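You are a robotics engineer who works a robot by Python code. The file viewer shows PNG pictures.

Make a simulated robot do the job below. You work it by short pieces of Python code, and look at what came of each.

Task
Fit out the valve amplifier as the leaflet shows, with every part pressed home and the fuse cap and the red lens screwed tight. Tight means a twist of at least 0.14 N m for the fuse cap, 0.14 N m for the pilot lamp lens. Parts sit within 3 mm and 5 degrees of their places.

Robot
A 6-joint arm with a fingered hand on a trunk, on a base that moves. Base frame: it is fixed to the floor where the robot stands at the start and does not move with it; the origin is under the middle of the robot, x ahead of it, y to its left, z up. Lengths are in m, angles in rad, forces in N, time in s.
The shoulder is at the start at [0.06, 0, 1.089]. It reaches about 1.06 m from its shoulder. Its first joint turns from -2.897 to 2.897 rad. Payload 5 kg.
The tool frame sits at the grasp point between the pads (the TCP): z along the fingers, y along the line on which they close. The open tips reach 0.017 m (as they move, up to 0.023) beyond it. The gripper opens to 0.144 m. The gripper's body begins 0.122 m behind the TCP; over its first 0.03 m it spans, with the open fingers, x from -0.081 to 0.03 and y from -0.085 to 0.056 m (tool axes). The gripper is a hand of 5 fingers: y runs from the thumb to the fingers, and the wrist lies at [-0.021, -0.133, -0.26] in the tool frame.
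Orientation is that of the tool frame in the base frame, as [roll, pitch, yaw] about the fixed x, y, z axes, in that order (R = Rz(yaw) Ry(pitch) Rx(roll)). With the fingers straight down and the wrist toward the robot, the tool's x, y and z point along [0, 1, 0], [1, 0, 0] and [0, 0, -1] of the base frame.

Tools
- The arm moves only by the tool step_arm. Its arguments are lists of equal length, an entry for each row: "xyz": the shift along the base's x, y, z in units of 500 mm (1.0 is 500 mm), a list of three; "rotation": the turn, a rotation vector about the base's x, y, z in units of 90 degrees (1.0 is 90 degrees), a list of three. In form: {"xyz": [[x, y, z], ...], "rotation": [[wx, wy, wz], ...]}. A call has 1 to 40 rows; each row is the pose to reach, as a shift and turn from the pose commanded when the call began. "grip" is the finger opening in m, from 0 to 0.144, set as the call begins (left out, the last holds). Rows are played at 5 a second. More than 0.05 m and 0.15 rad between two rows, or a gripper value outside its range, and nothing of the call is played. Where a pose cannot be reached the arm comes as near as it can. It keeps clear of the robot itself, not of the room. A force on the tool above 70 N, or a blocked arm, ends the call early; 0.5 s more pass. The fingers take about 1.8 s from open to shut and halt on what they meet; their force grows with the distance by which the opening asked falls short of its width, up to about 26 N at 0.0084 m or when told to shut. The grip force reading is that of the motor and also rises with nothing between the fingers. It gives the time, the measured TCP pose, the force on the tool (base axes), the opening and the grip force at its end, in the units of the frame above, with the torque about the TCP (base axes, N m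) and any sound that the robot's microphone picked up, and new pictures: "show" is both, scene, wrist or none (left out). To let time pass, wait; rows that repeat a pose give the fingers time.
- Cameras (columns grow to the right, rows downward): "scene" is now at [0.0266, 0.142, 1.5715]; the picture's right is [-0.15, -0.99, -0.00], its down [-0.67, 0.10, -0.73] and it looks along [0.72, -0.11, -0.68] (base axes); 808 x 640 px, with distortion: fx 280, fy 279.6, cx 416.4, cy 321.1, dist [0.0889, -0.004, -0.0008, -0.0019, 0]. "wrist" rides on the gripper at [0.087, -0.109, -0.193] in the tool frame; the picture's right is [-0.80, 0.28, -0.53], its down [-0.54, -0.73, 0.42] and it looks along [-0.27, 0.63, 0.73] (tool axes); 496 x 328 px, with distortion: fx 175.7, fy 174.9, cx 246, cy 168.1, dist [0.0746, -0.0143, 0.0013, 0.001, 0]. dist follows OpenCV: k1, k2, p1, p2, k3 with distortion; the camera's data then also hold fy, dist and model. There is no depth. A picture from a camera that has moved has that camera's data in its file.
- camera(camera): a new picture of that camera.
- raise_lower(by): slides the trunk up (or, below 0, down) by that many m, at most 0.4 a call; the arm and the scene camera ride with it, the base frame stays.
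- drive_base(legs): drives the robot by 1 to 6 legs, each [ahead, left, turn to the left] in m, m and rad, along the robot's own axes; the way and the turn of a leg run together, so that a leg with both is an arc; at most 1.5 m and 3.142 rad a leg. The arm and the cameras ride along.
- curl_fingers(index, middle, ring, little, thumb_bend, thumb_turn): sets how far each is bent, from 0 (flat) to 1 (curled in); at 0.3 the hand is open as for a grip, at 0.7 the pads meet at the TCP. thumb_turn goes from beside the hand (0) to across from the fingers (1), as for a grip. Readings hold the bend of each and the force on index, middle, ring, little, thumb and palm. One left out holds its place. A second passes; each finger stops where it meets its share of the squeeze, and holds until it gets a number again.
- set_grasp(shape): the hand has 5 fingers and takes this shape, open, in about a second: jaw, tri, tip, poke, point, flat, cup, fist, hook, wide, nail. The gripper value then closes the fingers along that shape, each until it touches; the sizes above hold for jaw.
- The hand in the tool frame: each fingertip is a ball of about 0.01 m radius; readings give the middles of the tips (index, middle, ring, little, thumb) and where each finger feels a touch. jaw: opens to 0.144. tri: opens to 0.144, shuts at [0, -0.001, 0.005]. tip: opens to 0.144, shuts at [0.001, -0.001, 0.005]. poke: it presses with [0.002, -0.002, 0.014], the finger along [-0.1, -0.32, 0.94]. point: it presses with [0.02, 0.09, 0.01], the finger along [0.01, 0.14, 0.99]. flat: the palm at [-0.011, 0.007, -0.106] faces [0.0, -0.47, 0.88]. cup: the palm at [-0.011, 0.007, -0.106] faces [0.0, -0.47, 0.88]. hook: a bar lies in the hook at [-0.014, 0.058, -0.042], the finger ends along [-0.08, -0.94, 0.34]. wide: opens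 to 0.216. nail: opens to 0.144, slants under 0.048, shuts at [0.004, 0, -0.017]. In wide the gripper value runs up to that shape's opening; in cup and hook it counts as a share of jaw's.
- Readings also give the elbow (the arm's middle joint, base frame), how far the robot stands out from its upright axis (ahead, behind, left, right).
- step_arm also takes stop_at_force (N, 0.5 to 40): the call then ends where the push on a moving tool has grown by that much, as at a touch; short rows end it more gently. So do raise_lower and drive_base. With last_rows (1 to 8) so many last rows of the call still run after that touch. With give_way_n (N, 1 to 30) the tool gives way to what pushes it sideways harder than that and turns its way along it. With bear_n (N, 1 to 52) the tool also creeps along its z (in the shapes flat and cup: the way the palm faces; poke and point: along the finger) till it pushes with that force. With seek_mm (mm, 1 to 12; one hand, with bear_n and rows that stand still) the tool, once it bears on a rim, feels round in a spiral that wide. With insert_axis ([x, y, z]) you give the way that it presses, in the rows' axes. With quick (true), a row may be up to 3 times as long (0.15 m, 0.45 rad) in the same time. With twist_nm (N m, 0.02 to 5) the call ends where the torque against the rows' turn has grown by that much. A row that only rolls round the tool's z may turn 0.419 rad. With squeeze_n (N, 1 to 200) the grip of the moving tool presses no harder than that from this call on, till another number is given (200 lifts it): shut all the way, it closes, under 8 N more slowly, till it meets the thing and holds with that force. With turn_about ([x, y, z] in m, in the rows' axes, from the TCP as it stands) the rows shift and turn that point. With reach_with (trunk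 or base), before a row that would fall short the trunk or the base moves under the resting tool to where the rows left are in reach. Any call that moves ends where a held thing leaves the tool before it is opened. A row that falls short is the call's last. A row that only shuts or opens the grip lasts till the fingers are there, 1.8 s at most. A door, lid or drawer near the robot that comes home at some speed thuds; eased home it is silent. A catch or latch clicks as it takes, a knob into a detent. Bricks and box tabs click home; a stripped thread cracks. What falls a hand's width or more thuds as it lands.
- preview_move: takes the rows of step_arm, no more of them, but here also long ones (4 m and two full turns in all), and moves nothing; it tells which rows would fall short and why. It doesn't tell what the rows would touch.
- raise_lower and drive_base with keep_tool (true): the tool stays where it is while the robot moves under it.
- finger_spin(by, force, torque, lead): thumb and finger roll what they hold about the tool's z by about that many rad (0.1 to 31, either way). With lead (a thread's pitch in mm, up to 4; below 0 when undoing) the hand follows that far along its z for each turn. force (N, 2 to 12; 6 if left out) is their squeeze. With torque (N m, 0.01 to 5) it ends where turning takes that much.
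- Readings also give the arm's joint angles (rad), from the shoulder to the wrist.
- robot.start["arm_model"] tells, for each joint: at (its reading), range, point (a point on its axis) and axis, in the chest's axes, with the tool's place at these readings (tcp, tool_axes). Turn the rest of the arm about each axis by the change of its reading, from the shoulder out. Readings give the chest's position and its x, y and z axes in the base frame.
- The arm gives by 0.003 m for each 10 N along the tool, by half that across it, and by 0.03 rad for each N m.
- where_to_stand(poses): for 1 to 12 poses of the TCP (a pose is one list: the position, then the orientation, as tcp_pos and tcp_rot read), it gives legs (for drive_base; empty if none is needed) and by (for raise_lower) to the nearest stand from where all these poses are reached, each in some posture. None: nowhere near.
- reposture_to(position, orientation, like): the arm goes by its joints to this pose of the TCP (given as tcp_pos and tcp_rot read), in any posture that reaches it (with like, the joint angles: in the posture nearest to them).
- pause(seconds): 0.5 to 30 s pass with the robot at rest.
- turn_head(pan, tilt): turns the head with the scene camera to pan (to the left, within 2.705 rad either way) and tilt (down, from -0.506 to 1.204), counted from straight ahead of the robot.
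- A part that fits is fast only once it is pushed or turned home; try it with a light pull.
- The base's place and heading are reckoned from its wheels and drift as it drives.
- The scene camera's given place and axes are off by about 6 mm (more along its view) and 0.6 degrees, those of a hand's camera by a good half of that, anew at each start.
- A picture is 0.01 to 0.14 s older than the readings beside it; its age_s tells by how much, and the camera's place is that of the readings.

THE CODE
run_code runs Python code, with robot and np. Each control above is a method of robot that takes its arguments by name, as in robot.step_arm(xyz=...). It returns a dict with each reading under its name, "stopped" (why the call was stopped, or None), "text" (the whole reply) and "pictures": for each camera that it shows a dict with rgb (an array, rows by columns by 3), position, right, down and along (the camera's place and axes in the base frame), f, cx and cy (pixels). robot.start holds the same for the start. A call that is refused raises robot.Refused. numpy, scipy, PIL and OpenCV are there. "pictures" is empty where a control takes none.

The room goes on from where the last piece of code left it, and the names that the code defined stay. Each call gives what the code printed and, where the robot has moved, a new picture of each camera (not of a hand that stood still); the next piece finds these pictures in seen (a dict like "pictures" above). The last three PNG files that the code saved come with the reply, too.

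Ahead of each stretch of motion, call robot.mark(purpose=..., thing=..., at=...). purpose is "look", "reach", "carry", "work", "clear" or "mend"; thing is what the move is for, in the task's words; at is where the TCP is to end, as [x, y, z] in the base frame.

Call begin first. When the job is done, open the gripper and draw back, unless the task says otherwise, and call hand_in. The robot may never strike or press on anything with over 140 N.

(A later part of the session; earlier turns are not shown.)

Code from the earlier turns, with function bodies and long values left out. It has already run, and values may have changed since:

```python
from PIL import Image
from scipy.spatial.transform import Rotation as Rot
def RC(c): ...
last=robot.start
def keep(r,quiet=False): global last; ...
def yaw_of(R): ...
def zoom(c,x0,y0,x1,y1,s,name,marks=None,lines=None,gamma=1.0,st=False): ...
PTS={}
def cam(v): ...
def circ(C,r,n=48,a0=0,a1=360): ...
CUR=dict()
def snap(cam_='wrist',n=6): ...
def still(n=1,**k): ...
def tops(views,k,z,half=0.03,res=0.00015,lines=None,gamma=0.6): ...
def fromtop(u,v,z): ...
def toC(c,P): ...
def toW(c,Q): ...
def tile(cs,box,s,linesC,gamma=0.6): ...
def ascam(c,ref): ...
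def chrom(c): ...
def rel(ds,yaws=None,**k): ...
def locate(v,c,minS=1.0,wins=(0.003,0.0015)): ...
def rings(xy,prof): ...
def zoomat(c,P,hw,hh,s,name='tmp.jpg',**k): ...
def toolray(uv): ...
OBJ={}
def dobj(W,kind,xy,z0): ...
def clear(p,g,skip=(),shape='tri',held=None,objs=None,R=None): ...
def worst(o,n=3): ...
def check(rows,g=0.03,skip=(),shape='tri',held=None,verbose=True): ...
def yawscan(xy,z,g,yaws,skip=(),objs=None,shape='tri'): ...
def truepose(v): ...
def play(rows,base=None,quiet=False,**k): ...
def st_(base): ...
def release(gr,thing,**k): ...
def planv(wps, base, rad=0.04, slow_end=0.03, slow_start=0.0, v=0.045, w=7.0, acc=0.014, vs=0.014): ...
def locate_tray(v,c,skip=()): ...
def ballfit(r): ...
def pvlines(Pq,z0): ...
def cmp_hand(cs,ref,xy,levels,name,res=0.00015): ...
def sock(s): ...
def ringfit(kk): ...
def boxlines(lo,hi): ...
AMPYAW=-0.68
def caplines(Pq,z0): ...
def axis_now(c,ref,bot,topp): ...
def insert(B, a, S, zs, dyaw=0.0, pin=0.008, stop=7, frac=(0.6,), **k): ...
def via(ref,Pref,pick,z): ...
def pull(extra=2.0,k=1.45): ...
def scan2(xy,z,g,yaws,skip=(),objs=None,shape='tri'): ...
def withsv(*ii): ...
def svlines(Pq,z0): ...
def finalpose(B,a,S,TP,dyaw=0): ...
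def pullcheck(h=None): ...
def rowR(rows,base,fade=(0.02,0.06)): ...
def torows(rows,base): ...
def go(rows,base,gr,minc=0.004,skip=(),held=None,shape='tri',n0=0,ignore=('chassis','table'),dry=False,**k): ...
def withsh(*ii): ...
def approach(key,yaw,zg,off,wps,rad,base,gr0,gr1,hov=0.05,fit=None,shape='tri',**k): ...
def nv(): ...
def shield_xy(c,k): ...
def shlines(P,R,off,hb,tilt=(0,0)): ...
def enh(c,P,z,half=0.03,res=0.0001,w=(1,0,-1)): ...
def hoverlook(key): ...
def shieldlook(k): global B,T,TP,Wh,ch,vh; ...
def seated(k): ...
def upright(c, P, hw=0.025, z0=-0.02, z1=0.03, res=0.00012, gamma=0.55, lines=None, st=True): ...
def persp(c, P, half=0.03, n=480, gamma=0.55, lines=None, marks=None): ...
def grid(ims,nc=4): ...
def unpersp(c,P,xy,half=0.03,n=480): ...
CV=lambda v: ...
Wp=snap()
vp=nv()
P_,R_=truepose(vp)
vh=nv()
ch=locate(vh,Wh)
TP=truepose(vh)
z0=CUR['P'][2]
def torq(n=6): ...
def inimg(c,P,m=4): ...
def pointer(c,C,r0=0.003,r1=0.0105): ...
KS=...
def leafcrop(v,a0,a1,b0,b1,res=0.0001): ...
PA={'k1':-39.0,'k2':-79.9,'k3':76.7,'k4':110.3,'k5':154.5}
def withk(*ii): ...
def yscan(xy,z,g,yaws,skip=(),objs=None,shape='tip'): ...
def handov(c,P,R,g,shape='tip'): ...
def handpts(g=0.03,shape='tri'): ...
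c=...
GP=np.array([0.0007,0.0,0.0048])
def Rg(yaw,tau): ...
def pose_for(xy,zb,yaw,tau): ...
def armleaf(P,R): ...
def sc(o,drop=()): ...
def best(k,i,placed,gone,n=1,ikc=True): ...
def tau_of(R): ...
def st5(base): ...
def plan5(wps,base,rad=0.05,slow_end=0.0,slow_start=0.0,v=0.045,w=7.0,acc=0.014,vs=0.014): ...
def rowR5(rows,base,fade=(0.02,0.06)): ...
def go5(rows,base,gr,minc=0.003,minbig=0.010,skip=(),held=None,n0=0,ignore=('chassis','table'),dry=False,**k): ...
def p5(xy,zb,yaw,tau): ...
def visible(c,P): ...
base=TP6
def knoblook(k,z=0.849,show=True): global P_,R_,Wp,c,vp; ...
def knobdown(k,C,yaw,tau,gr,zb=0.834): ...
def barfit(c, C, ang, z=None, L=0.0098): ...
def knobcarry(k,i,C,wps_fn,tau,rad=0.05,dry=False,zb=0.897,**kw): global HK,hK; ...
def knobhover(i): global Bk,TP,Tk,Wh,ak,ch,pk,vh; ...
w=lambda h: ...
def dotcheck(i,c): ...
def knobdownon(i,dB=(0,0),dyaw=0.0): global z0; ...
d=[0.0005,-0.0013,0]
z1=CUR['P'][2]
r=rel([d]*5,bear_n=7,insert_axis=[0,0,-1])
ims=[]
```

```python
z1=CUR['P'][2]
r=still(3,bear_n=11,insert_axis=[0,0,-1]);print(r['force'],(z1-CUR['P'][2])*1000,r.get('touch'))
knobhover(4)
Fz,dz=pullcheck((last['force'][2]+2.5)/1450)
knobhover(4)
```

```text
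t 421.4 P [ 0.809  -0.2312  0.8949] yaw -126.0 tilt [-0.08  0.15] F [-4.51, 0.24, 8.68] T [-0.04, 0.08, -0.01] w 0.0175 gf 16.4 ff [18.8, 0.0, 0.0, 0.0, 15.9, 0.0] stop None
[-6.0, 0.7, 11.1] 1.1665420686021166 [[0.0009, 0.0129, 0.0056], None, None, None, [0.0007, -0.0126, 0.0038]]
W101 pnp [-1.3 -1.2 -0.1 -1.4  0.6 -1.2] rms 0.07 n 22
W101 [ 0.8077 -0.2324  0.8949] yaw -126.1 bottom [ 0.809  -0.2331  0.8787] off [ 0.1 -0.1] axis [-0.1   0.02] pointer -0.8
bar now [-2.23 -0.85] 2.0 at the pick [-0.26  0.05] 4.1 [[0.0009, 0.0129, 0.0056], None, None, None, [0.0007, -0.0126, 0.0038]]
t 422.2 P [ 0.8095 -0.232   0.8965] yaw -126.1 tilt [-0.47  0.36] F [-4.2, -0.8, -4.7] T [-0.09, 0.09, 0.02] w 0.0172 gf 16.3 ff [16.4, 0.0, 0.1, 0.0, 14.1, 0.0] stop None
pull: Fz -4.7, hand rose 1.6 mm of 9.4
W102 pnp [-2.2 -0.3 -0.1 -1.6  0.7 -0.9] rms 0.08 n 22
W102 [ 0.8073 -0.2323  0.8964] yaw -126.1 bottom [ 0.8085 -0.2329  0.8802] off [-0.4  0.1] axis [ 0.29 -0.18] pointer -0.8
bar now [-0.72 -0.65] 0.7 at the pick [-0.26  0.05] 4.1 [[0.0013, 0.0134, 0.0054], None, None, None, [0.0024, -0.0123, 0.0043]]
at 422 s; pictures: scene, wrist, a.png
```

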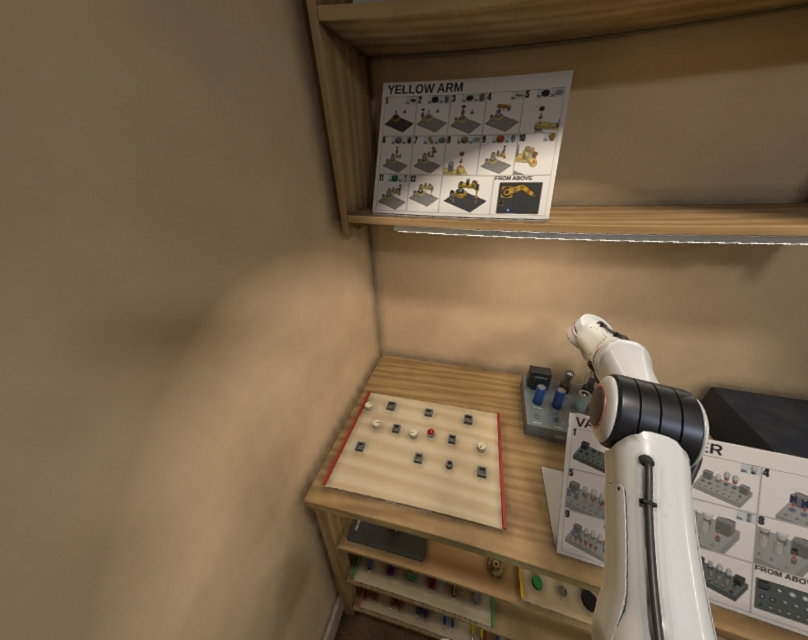

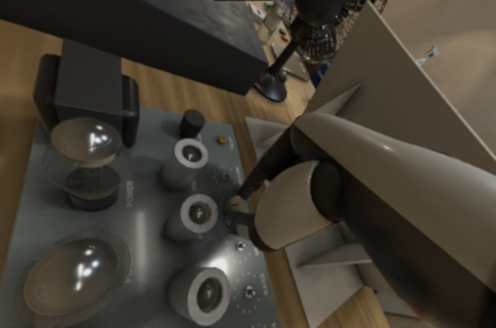

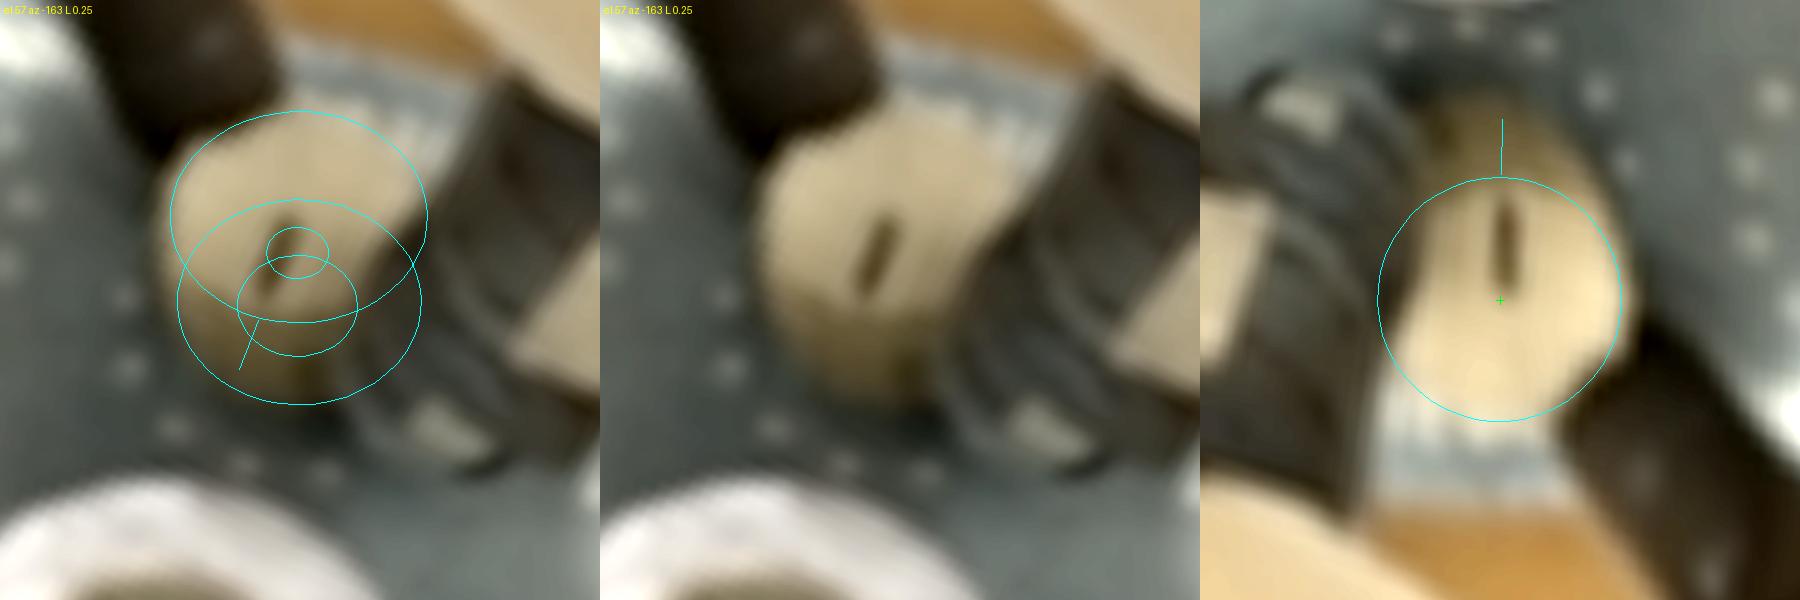

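```python
def knobrelease(i,gr=0.029):
    global base
    OBJ['K%d'%i]=('k',KS[i].copy(),0.880)
    release(gr,'knob')
    W=snap(n=10);v=nv();c=locate(v,W);base=truepose(v);print(base[0],yaw_of(base[1]))
    T=np.r_[KS[i],0.8955];b=barfit(c,T,AMPYAW);d=b[0]-T;dv=T-c['position'];hz=dv[:2]/np.linalg.norm(dv[:2])
    print('bar',np.round(d[:2]*1000,2),'%.1f'%b[1],'top z if centred %.4f'%(0.8955+d[:2]@hz*(-dv[2])/np.linalg.norm(dv[:2])),'side %.2f'%(1000*(d[1]*hz[0]-d[0]*hz[1])))
    Image.fromarray(np.hstack([persp(c,T-[0,0,0.007],half=0.03,n=600,gamma=0.7,lines=[circ(T,0.0122),circ(T-[0,0,0.015],0.0122)]),persp(c,T-[0,0,0.007],half=0.03,n=600,gamma=0.7)])).save('a.png')
knobrelease(4)
P0=base[0];y0=yaw_of(base[1])
g=p5(PTS['k5'],0.834,30,0);hh=g+[0,0,0.04,0,0]
rows=plan5([[P0[0],P0[1],1.0,y0,0],[0.81,-0.10,1.03,-85,0],[0.79,0.06,1.03,-20,0],[g[0]+0.01,g[1]+0.008,1.0,28,0],hh],base,slow_start=0.012)
Q=go5(rows,base,0.029,dry=True,skip=('K4',));print(np.round(np.c_[rows,Q[1:,4:]],2))
```

```text
t 424.6 P [ 0.8096 -0.2323  0.8965] yaw -126.0 tilt [-0.51  0.36] F [-0.53, 0.02, -0.79] T [0.01, -0.02, 0.01] w 0.0303 gf 0.1 ff [0.0, 0.0, 0.1, 0.0, 0.0, 0.0] stop None
W103 pnp [-2.3 -0.3  0.  -1.8  0.8 -0.9] rms 0.10 n 22
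[ 0.8074 -0.2326  0.8965] -126.09008716978649
bar [-0.33 -0.57] 3.0 top z if centred 0.8962 side 0.45
rows 29 ikerr 0.0000 [('K3', 18, 0), ('K5', 20, 0), ('S2', 20, 0), ('S1', 24, 0), ('k5', 27, 28)] big [('leaf', 48), ('shelf', 56), ('leaf_arm', 52)] min|q6| 0.33 dq [0.04 0.08 0.   0.1  0.25 0.1  0.32] qend [-0.09  0.2   0.    2.21  1.02  0.33 -1.53]
[[   0.81   -0.23    0.91 -126.09   -0.55   -1.18    1.91    1.52]
 [   0.81   -0.23    0.92 -126.09   -0.45   -1.2     1.94    1.49]
 [   0.81   -0.23    0.95 -126.04   -0.26   -1.23    2.01    1.43]
 [   0.81   -0.22    0.99 -121.7    -0.06   -1.25    2.01    1.36]
 [   0.81   -0.2     1.01 -114.8    -0.01   -1.23    1.93    1.35]
 [   0.81   -0.17    1.01 -107.9     0.     -1.2     1.83    1.35]
 [   0.81   -0.15    1.02 -101.      0.     -1.18    1.74    1.34]
 [   0.81   -0.13    1.02  -94.1     0.     -1.15    1.65    1.32]
 [   0.81   -0.11    1.03  -87.2     0.     -1.13    1.56    1.3 ]
 [   0.81   -0.09    1.03  -80.3     0.     -1.11    1.47    1.27]
 [   0.81   -0.07    1.03  -73.4     0.     -1.09    1.38    1.24]
 [   0.8    -0.05    1.03  -66.51    0.     -1.06    1.29    1.21]
 [   0.8    -0.04    1.03  -59.61    0.     -1.03    1.2     1.17]
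 [   0.8    -0.02    1.03  -52.71    0.     -1.      1.11    1.11]
 [   0.8    -0.      1.03  -45.81    0.     -0.96    1.02    1.05]
 [   0.8     0.01    1.03  -38.91    0.     -0.92    0.93    0.98]
 [   0.79    0.03    1.03  -32.01    0.     -0.86    0.85    0.9 ]
 [   0.79    0.04    1.03  -25.11    0.     -0.79    0.77    0.79]
 [   0.78    0.06    1.03  -18.21    0.     -0.7     0.69    0.67]
 [   0.77    0.07    1.02  -11.31    0.     -0.59    0.61    0.51]
 [   0.76    0.08    1.02   -4.41    0.     -0.45    0.55    0.32]
 [   0.75    0.09    1.02    2.49    0.     -0.27    0.5     0.09]
 [   0.73    0.1     1.01    9.39    0.     -0.08    0.47   -0.18]
 [   0.72    0.11    1.     16.29    0.      0.12    0.47   -0.47]
 [   0.71    0.12    0.99   23.19    0.      0.33    0.47   -0.77]
 [   0.69    0.13    0.96   28.73    0.      0.58    0.44   -1.08]
 [   0.69    0.12    0.92   29.44    0.      0.79    0.37   -1.29]
 [   0.69    0.12    0.9    29.84    0.      0.95    0.34   -1.46]
 [   0.69    0.12    0.89   30.      0.      1.02    0.33   -1.53]]
at 425 s; pictures: scene, wrist, a.png
```

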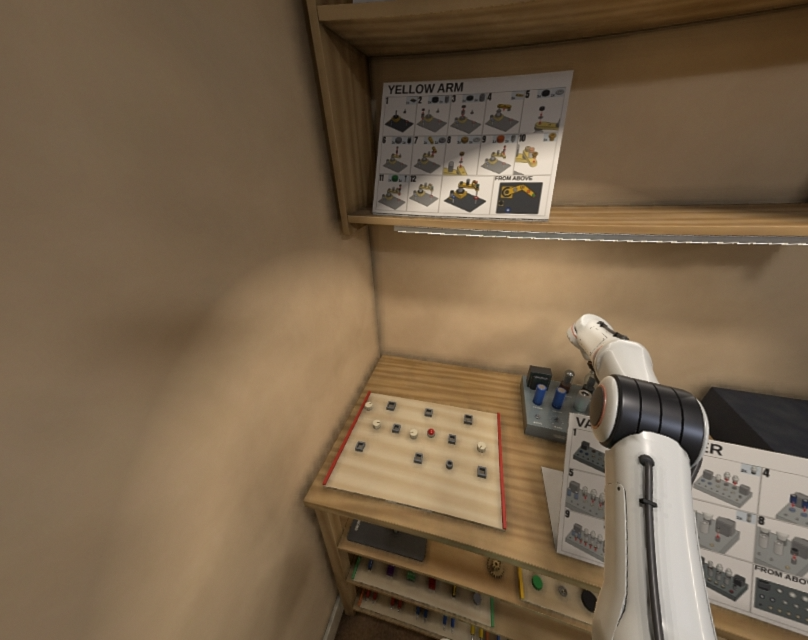

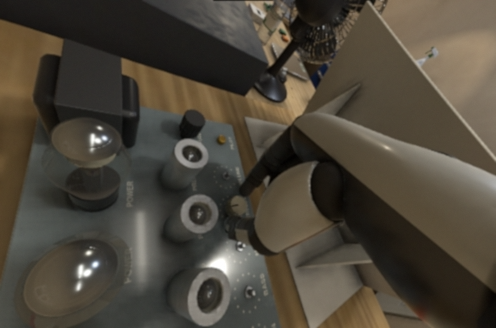

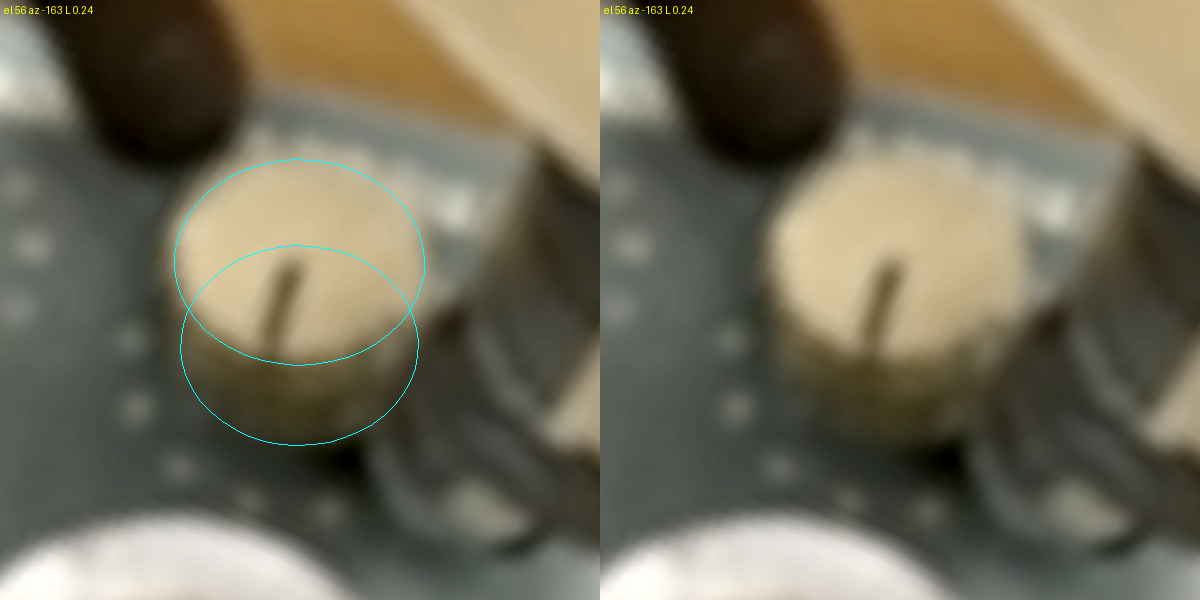

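```python
robot.mark(purpose='reach',thing='knob',at=g[:3].tolist())
r=go5(rows,base,0.029,skip=('K4',))
C,ang=knoblook('k5');print(barfit(c,C,PA['k5']))
```

```text
rows 29 ikerr 0.0000 [('K3', 18, 0), ('K5', 20, 0), ('S2', 20, 0), ('S1', 24, 0), ('k5', 27, 28)] big [('leaf', 48), ('shelf', 56), ('leaf_arm', 52)] min|q6| 0.33 dq [0.04 0.08 0.   0.1  0.25 0.1  0.32] qend [-0.09  0.2   0.    2.21  1.02  0.33 -1.53]
t 430.9 P [0.6871 0.1242 0.892 ] yaw 29.8 tilt [-0.3   0.12] F [0.2, -0.7, 0.2] T [0.01, 0.02, 0.0] w 0.0298 gf 0.0 ff [0.1, 0.0, 0.1, 0.0, 0.1, 0.1] stop None
   aim [ 0.6868  0.1219  0.8888 30.      0.    ] err [0.3 2.3 3.2]
W104 pnp [ 0.4 -0.2  0.  -0.  -0.1 -0.3] rms 0.01 n 1 ['k4']
W104 [0.6875 0.124  0.892 ] yaw 29.8 tau 0.3 knob [-1.8  1.9 -0. ] r 0.0104 e 0.00038 pointer 158.5 (0.09) map 154.3 off pinch [ 0.0009 -0.0021  0.0432]
(array([0.6873, 0.123 , 0.849 ]), np.float64(156.35124799941468), np.float64(3.502755319129659))
at 431 s; pictures: scene, wrist, a.png
```

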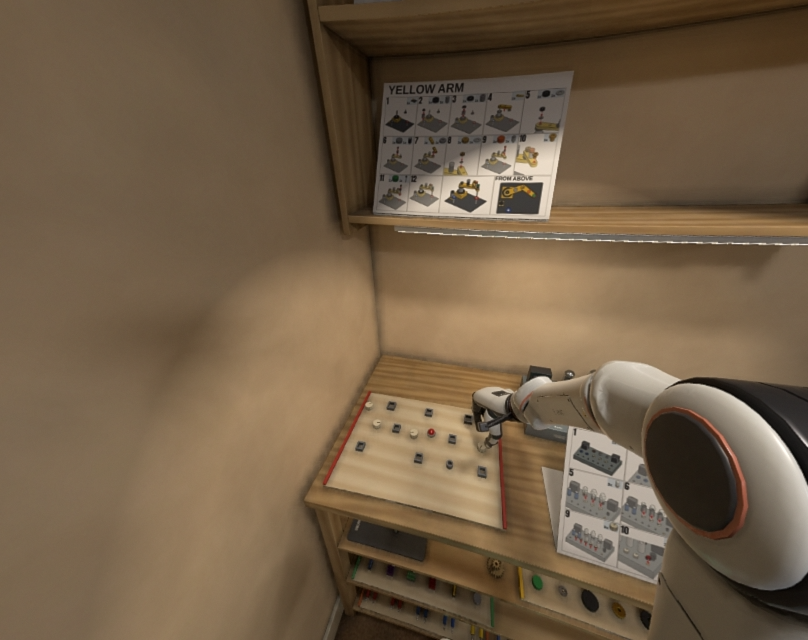

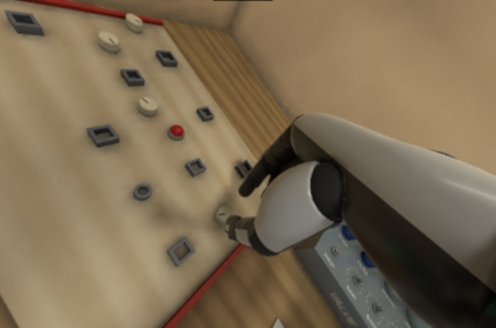

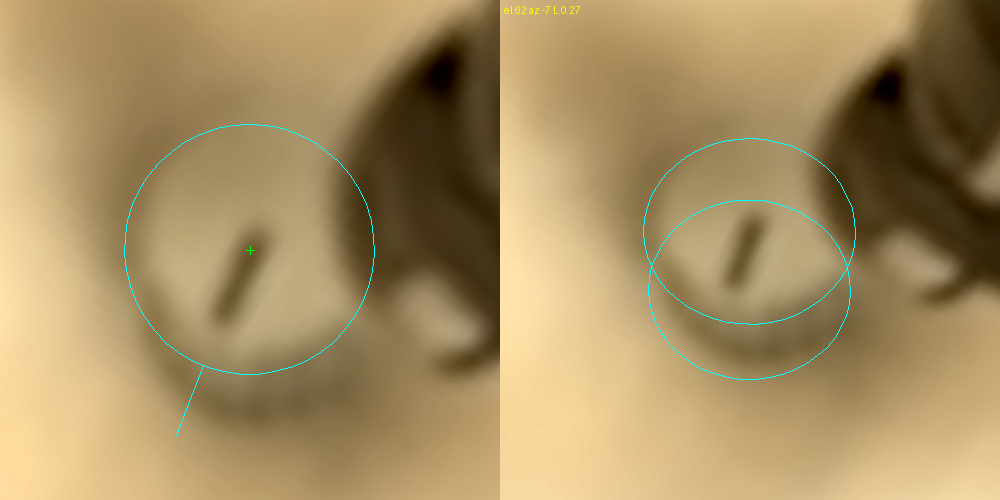

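```python
def knoblook(k,z=0.849,C0=None):
    global Wp,vp,c,P_,R_
    Wp=snap(n=10);vp=nv();c=locate_tray(vp,Wp,skip=(k,));P_,R_=truepose(vp)
    C=np.r_[(PTS[k] if C0 is None else C0)[:2],z];ang=PA[k]
    for it in range(2): C,a_,e=barfit(c,C,ang)
    u0=np.array([np.cos(np.radians(ang)),np.sin(np.radians(ang)),0]);u=np.array([np.cos(np.radians(a_)),np.sin(np.radians(a_)),0])
    C=C+0.006*u-0.0062*u0   # trust the mapped heading, take the bar's middle
    print(vp,P_,'yaw %.1f tau %.1f'%(yaw_of(R_),tau_of(R_)),'knob',np.round((C-PTS[k])*1000,1),'pointer %.1f (e %.2f) map %.1f'%(a_,e,PA[k]),'off pinch',np.round(R_.T@(np.r_[C[:2],0.844]-P_)-GP,4))
    Image.fromarray(np.hstack([tops([c],C,z,half=0.025,res=0.0001,lines=[circ(C,0.0122),[C+0.0125*u0,C+0.02*u0]],gamma=0.8),persp(c,C-[0,0,0.005],half=0.03,n=500,gamma=0.7,lines=[circ(C,0.0122),circ(np.r_[C[:2],0.834],0.0122)])])).save('a.png')
    return C,a_
r=knobdown('k5',np.array([0.6872,0.1229]),30,0,0.033,zb=0.8335)
C,ang=knoblook('k5')
```

```text
rows 8 ikerr 0.0000 [('leaf', 32, 7), ('leaf_arm', 37, 7), ('stand', 90, 7), ('lens', 108, 7), ('T1b', 187, 7)] big [('leaf', 32), ('leaf_arm', 37)] min|q6| 0.30 dq [0.01 0.02 0.   0.01 0.07 0.01 0.07] qend [-0.08  0.29  0.    2.22  1.38  0.3  -1.89]
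t 433.2 P [0.6868 0.1214 0.8495] yaw 30.2 tilt [-0.1   0.28] F [-0.5, 0.2, -0.3] T [0.0, -0.03, 0.01] w 0.0328 gf 0.0 ff [0.0, 0.0, 0.1, 0.0, 0.0, 0.0] stop None
   aim [ 0.6875  0.1223  0.8483 30.      0.    ] err [-0.7 -0.9  1.2]
W105 pnp [-0.7 -0.1 -0.5 -0.4 -0.   0.5] rms 0.02 n 1 ['k4']
W105 [0.6862 0.1213 0.849 ] yaw 30.2 tau 0.3 knob [ 0.6 -0.7 -0. ] pointer 154.5 (e 1.10) map 154.3 off pinch [-0.0007  0.001   0.0002]
at 433 s; pictures: scene, wrist, a.png
```

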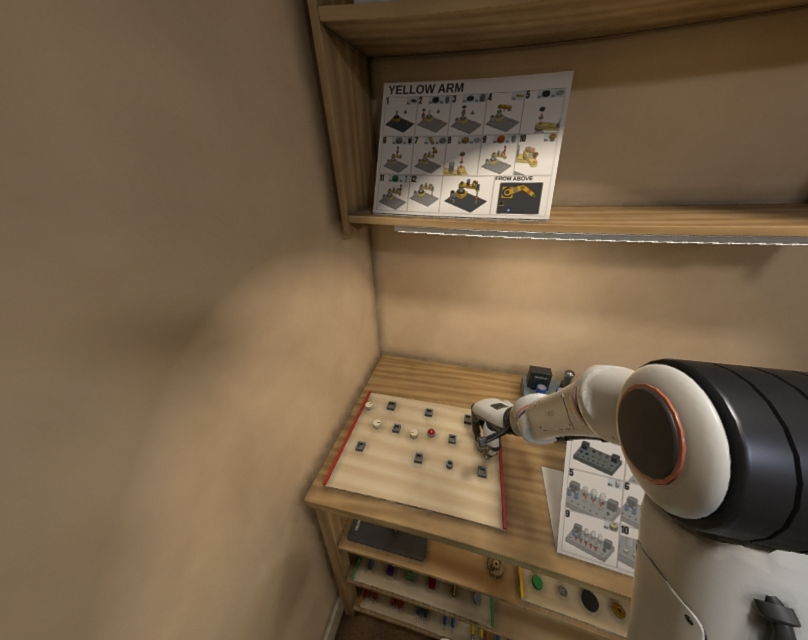

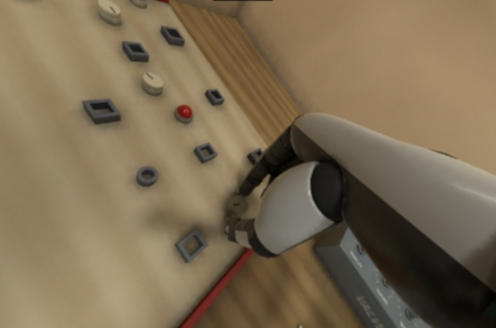

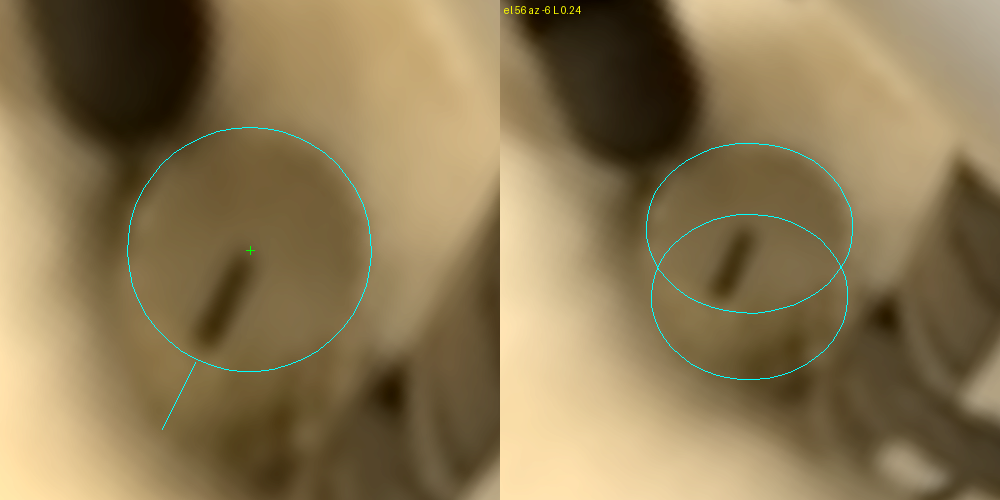

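```python
def knobclose(k,C,dz=-0.0006):
    o=R_.T@(np.r_[C[:2],0.844]-P_)-GP;d=R_@np.r_[o[:2]*0.8,0]+[0,0,dz]
    r=rel([d]*5,grip=0.0,squeeze_n=7.5);print(r['fingertips'],r.get('touch'))
    assert r['finger forces'][0]>4 and 0.017<r['width']<0.024
    return knoblook(k,C0=C)
C,ang=knobclose('k5',C)
assert abs(ang-PA['k5'])<5
w=lambda h:[[P_[0],P_[1],0.99,yaw_of(R_)-1,0],[0.785,0.07,1.03,-20,0],[0.808,-0.07,1.02,-85,0],[h[0],h[1]+0.002,0.995,h[3]+2,0]]
r=knobcarry('k5',3,C,w,0,squeeze_n=16)
knobhover(3);dotcheck(3,ch)
```

```text
t 434.6 P [0.6879 0.1218 0.8475] yaw 30.3 tilt [-0.12  0.14] F [0.24, -0.08, 0.0] T [0.02, 0.0, 0.01] w 0.0201 gf 7.6 ff [6.9, 0.0, 0.1, 0.0, 7.0, 0.0] stop None
[[0.0001, 0.0211, 0.006], [-0.0122, -0.005, -0.0761], [-0.035, -0.0102, -0.085], [-0.0516, -0.01, -0.095], [0.0003, -0.0216, 0.004]] [[0.0006, 0.0128, 0.0056], None, None, None, [0.0009, -0.0124, 0.004]]
W106 pnp [-0.1  0.3  0.3  0.2  0.   0. ] rms 0.01 n 1 ['k4']
W106 [0.6878 0.1221 0.8478] yaw 30.3 tau 0.2 knob [ 1.7  0.9 -0. ] pointer 155.1 (e 1.34) map 154.3 off pinch [ 0.0003  0.0009 -0.001 ]
hover [   0.8092   -0.1836    0.9108 -124.6592    0.    ]
rows 29 ikerr 0.0000 [('K3', 11, 28), ('K4', 15, 28), ('S1', 19, 28), ('K2', 23, 28), ('leaf', 31, 0)] big [('leaf', 31), ('leaf_arm', 37)] min|q6| 0.31 dq [0.03 0.08 0.   0.08 0.26 0.09 0.34] qend [ 0.09  0.9   0.    1.03 -1.16  1.9   1.57]
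t 440.8 P [ 0.8125 -0.1851  0.9101] yaw -124.9 tilt [-0.37  0.04] F [-0.4, 0.5, -0.8] T [-0.02, -0.02, 0.01] w 0.0186 gf 16.0 ff [14.2, 0.0, 0.1, 0.0, 14.3, 0.1] stop None
   aim [   0.8092   -0.1836    0.9108 -124.6592    0.    ] err [ 3.2 -1.5 -0.7]
W107 pnp [-2.3 -0.4 -0.5 -1.1  0.2 -0.8] rms 0.13 n 30
W107 [ 0.8102 -0.1855  0.9096] yaw -124.9 bottom [ 0.8103 -0.1868  0.8958] off [ 0.8 -1.9] axis [ 0.56 -0.07] pointer -1.0
bar now [ 0.95 -0.4 ] 0.0 at the pick [ 0.04 -0.09] 0.7 [[0.0027, 0.013, 0.0056], None, None, None, [0.0011, -0.013, 0.0047]]
[(0, [-1.3, -0.7], 1.3), (1, [1.3, -0.7], 0.9), (2, [1.0, -0.3], 5.8), (3, [-0.2, 0.3], 3.4), (4, [0.1, 0.0], 5.5), (5, [0.0, -0.2], 2.7), (6, [-0.0, 0.1], 3.2), (7, [-0.3, 0.0], 4.0), (8, [0.1, 0.3], 1.8), (10, [-1.0, -1.6], 2.6)]
at 441 s; pictures: scene, wrist, a.png, b.png
```

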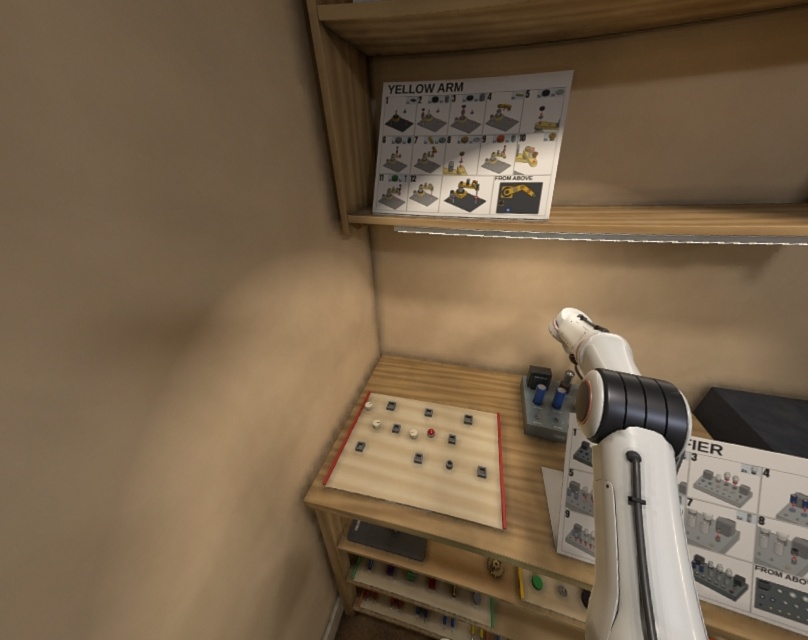

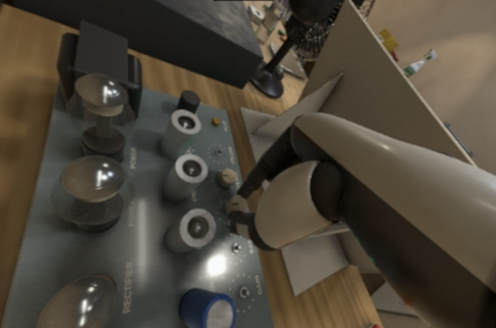

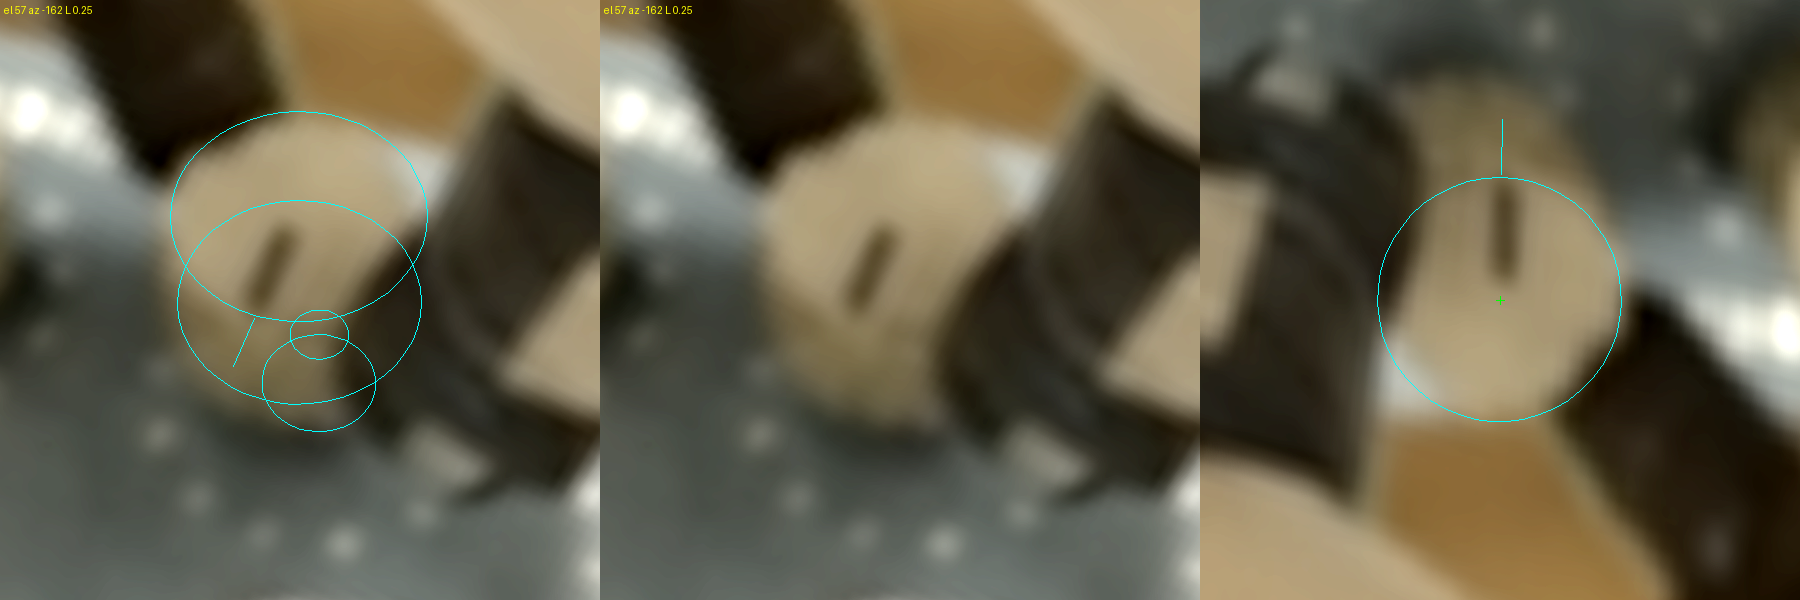

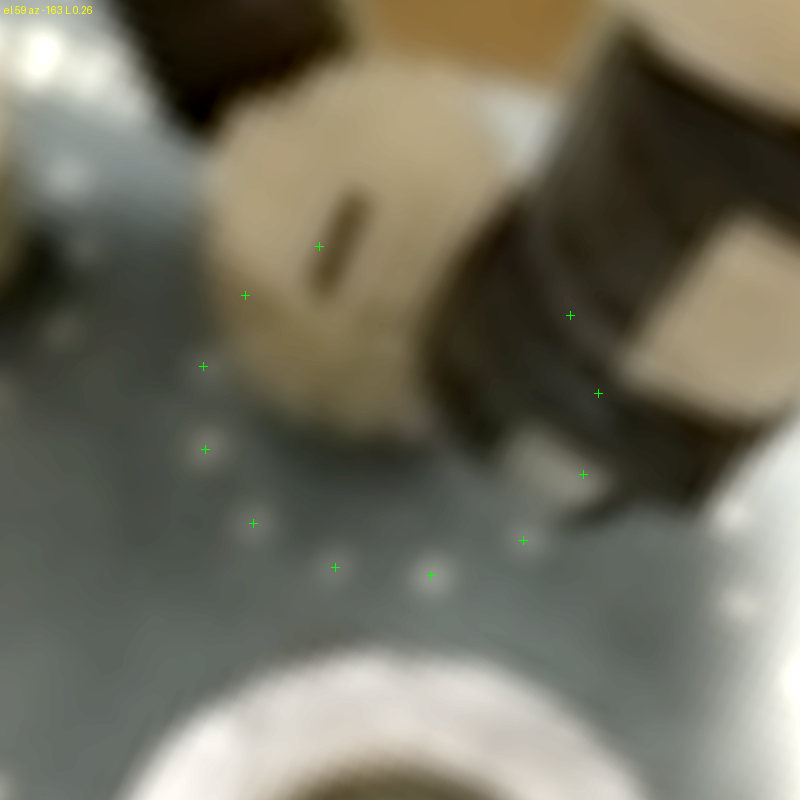

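```python
def knobov(c,P,R,dx=0,th=0,dz=0,dy=0):
    Rk=Rot.from_euler('y',th,degrees=True).as_matrix();G=GP+[0.0003,0,0]
    f=lambda p:P+R@(G+Rk@(p-G)+[dx,dy,dz])
    ax=HK['ax'];u=HK['ptr'];w=np.cross(ax,u);a=np.linspace(0,2*np.pi,48)
    top=[f(HK['top']+0.0122*(np.cos(t)*u+np.sin(t)*w)) for t in a];bot=[f(HK['top']-0.015*ax+0.0122*(np.cos(t)*u+np.sin(t)*w)) for t in a]
    return [np.array(top),np.array(bot),np.array([f(HK['top']+0.0013*u),f(HK['top']+0.011*u)])]
def zz(c,L=None): zoom(c,218,184,258,228,12,'tmp.jpg',gamma=0.7,st=True,lines=L);return np.array(Image.open('tmp.jpg'))
Image.fromarray(np.vstack([np.hstack([zz(HK['ref']),zz(ch),zz(cam('W98')),zz(cam('W97'))]),np.hstack([zz(HK['ref'],knobov(HK['ref'],P_,R_)),zz(ch,knobov(ch,*TP,dx=0.001)),zz(ch,knobov(ch,*TP,dx=0.0016,th=8)),zz(ch,knobov(ch,*TP,dx=0.0005,dz=0.001))])])).save('b.png')
```

```text
at 441 s; pictures: b.png
```

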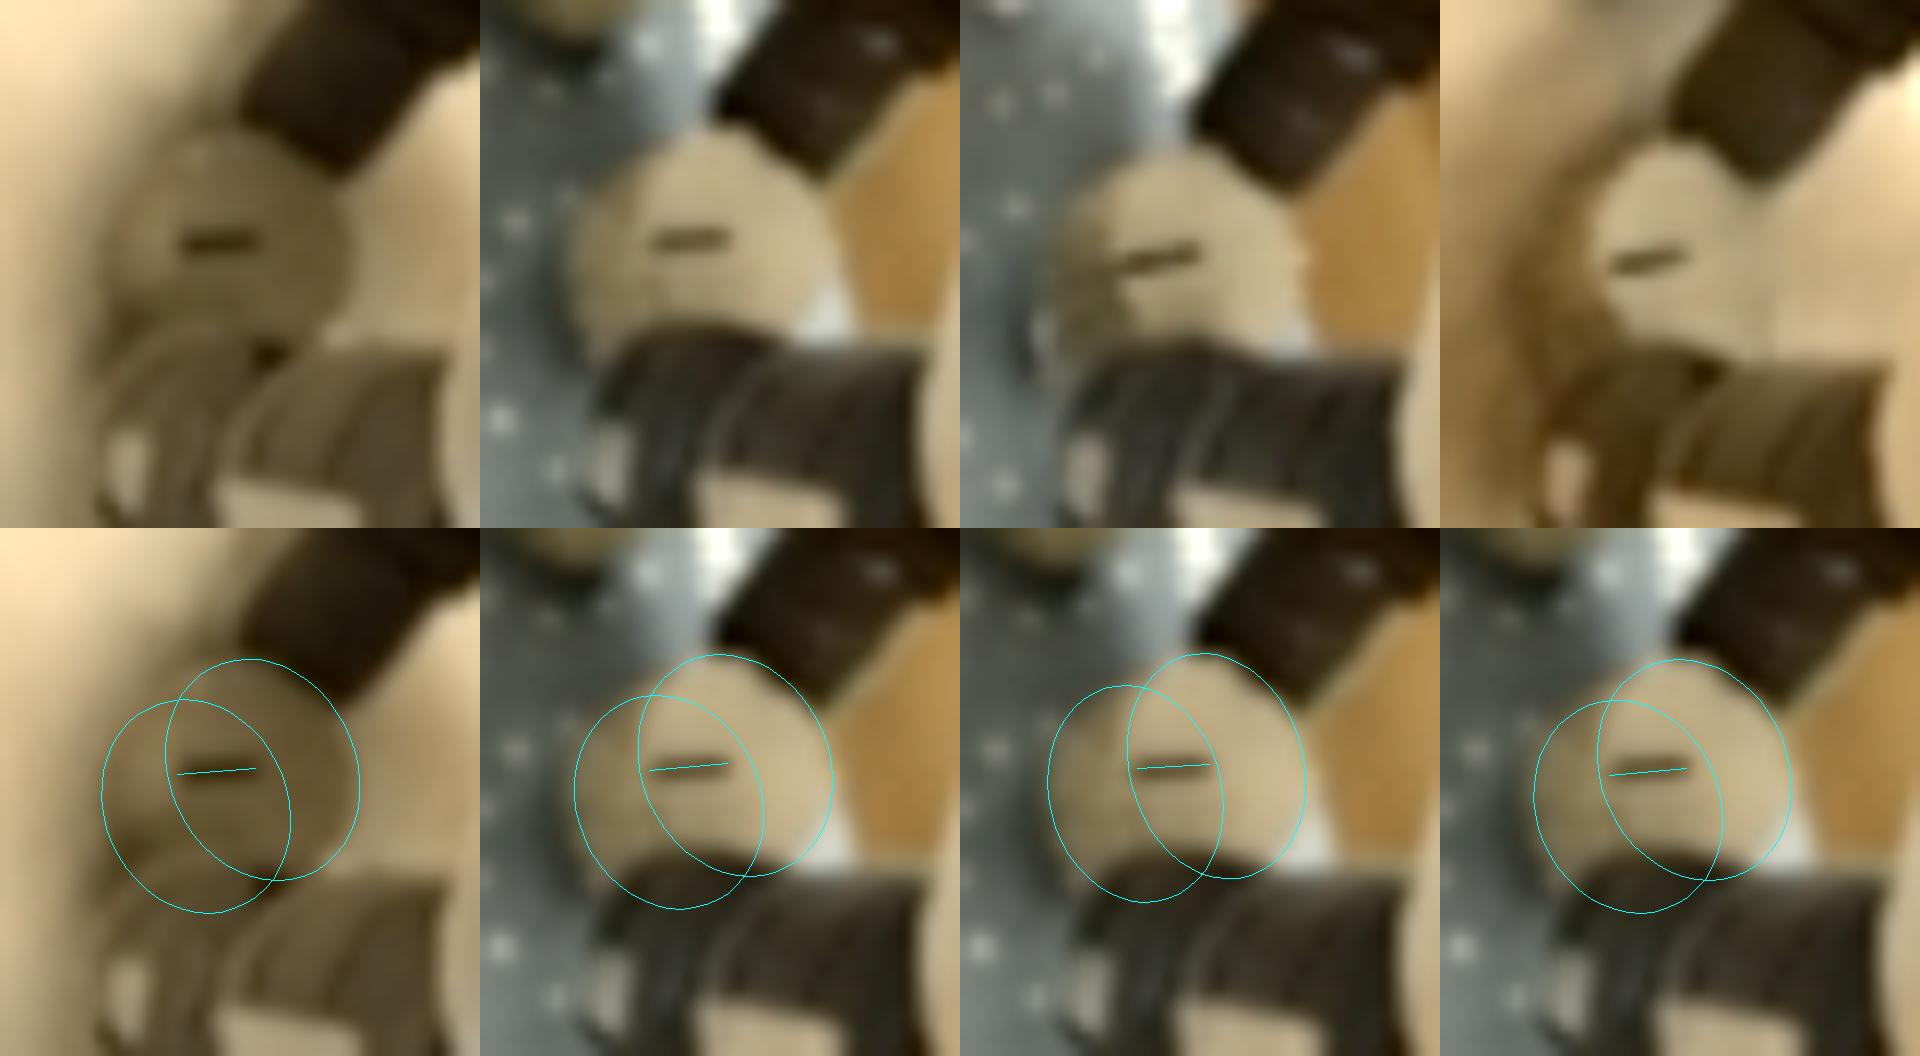

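```python
r=knobdownon(3,dB=(0.0014,-0.0006))
knobhover(3)
r=keep(robot.pause(seconds=0.5),True);print(r['mean force'])
```

```text
shift [-2.2  2.5 -6.8] turn [-0.07 -0.56  0.  ]
t 442.6 P [ 0.8103 -0.1831  0.9015] yaw -124.7 tilt [ 0.26 -0.39] F [-0.6, -1.0, -0.2] T [-0.01, -0.01, 0.0] w 0.0182 gf 16.3 ff [14.7, 0.0, 0.0, 0.0, 14.3, 0.0] stop stopped in row 7: the force on the tool changed by as much as was asked; the commanded pose now lies on the row's line, as far along as the tool got
    {'stopped in row 7': "the force on the tool changed by as much as was asked; the commanded pose now lies on the row's line, as far along as the tool got"}
bottom z 0.8872 [[0.0021, 0.0134, 0.0057], None, None, None, [0.001, -0.0111, 0.0049]]
W108 pnp [-2.7  0.1  0.3 -0.3  0.8 -2.7] rms 0.11 n 28
W108 [ 0.8076 -0.183   0.9018] yaw -124.9 bottom [ 0.8078 -0.1843  0.8881] off [-1.7  0.6] axis [-0.04  0.32] pointer -0.9
bar now [ 0.7  -0.47] -1.9 at the pick [ 0.04 -0.09] 0.7 [[0.0021, 0.0134, 0.0057], None, None, None, [0.001, -0.0111, 0.0049]]
[-0.32, -0.71, -0.6]
at 443 s; pictures: scene, wrist, a.png
```

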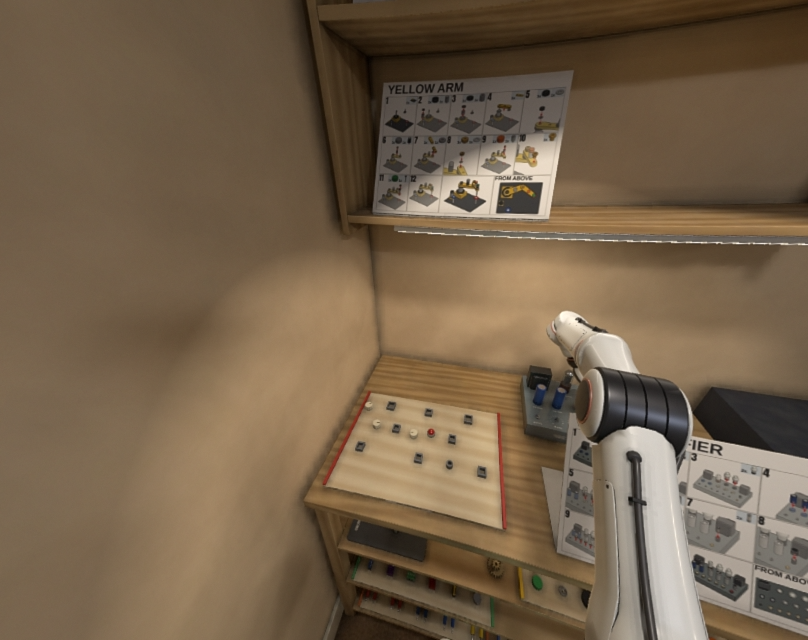

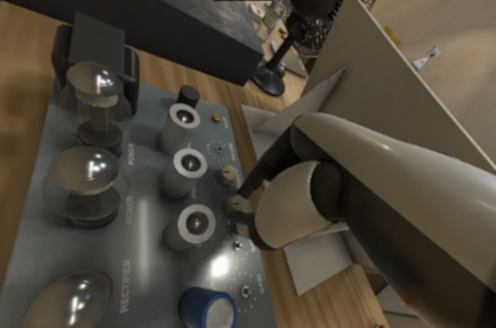

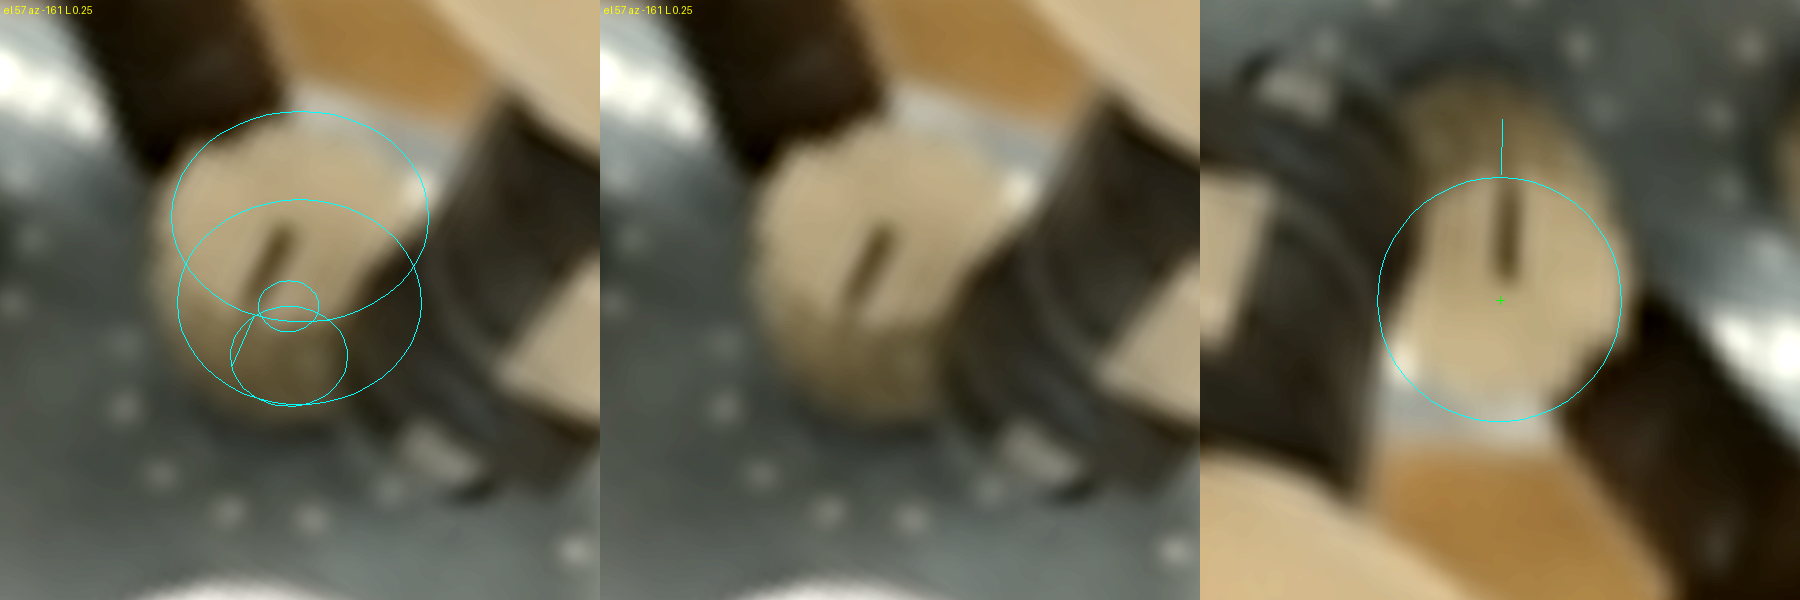

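```python
def knobpress(i,d=(0,0),n=7,F=10):
    robot.mark(purpose='work',thing='knob',at=[hK[0],hK[1],0.895])
    z1=CUR['P'][2]
    r=rel([[d[0],d[1],0]]*n,bear_n=F,insert_axis=[0,0,-1]);print(r['force'],'went %.1f'%((z1-CUR['P'][2])*1000),r.get('touch'))
    knobhover(i);return r
r=knobpress(3,(0,-0.0003))
assert r.get('heard')=='snap'
Fz,dz=pullcheck((last['force'][2]+1.0)/1600)
```

```text
t 444.7 P [ 0.8088 -0.1831  0.8939] yaw -124.9 tilt [ 0.19 -0.44] F [-1.26, 0.34, 7.38] T [-0.06, 0.04, 0.01] w 0.0184 gf 16.1 ff [16.5, 0.0, 0.1, 0.0, 15.9, 0.0] stop None
    {'heard': 'snap'}
[-1.9, 0.9, 11.1] went 7.6 [[0.0022, 0.0132, 0.0055], None, None, None, [0.0007, -0.0111, 0.004]]
W109 pnp [-1.  -0.2 -0.6 -1.6 -0.  -0.8] rms 0.09 n 28
W109 [ 0.8078 -0.1833  0.8933] yaw -125.0 bottom [ 0.8081 -0.1847  0.8795] off [-1.4  0.2] axis [-0.01  0.44] pointer -1.0
bar now [-0.19 -0.5 ] -1.8 at the pick [ 0.04 -0.09] 0.7 [[0.0022, 0.0132, 0.0055], None, None, None, [0.0007, -0.0111, 0.004]]
t 445.7 P [ 0.8099 -0.1831  0.8957] yaw -124.7 tilt [ 0.36 -0.2 ] F [-0.6, 0.0, -4.9] T [-0.03, 0.03, -0.03] w 0.0182 gf 16.4 ff [13.8, 0.0, 0.0, 0.1, 14.0, 0.0] stop None
pull: Fz -4.9, hand rose 1.7 mm of 7.6
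at 446 s; pictures: scene, wrist, a.png
```

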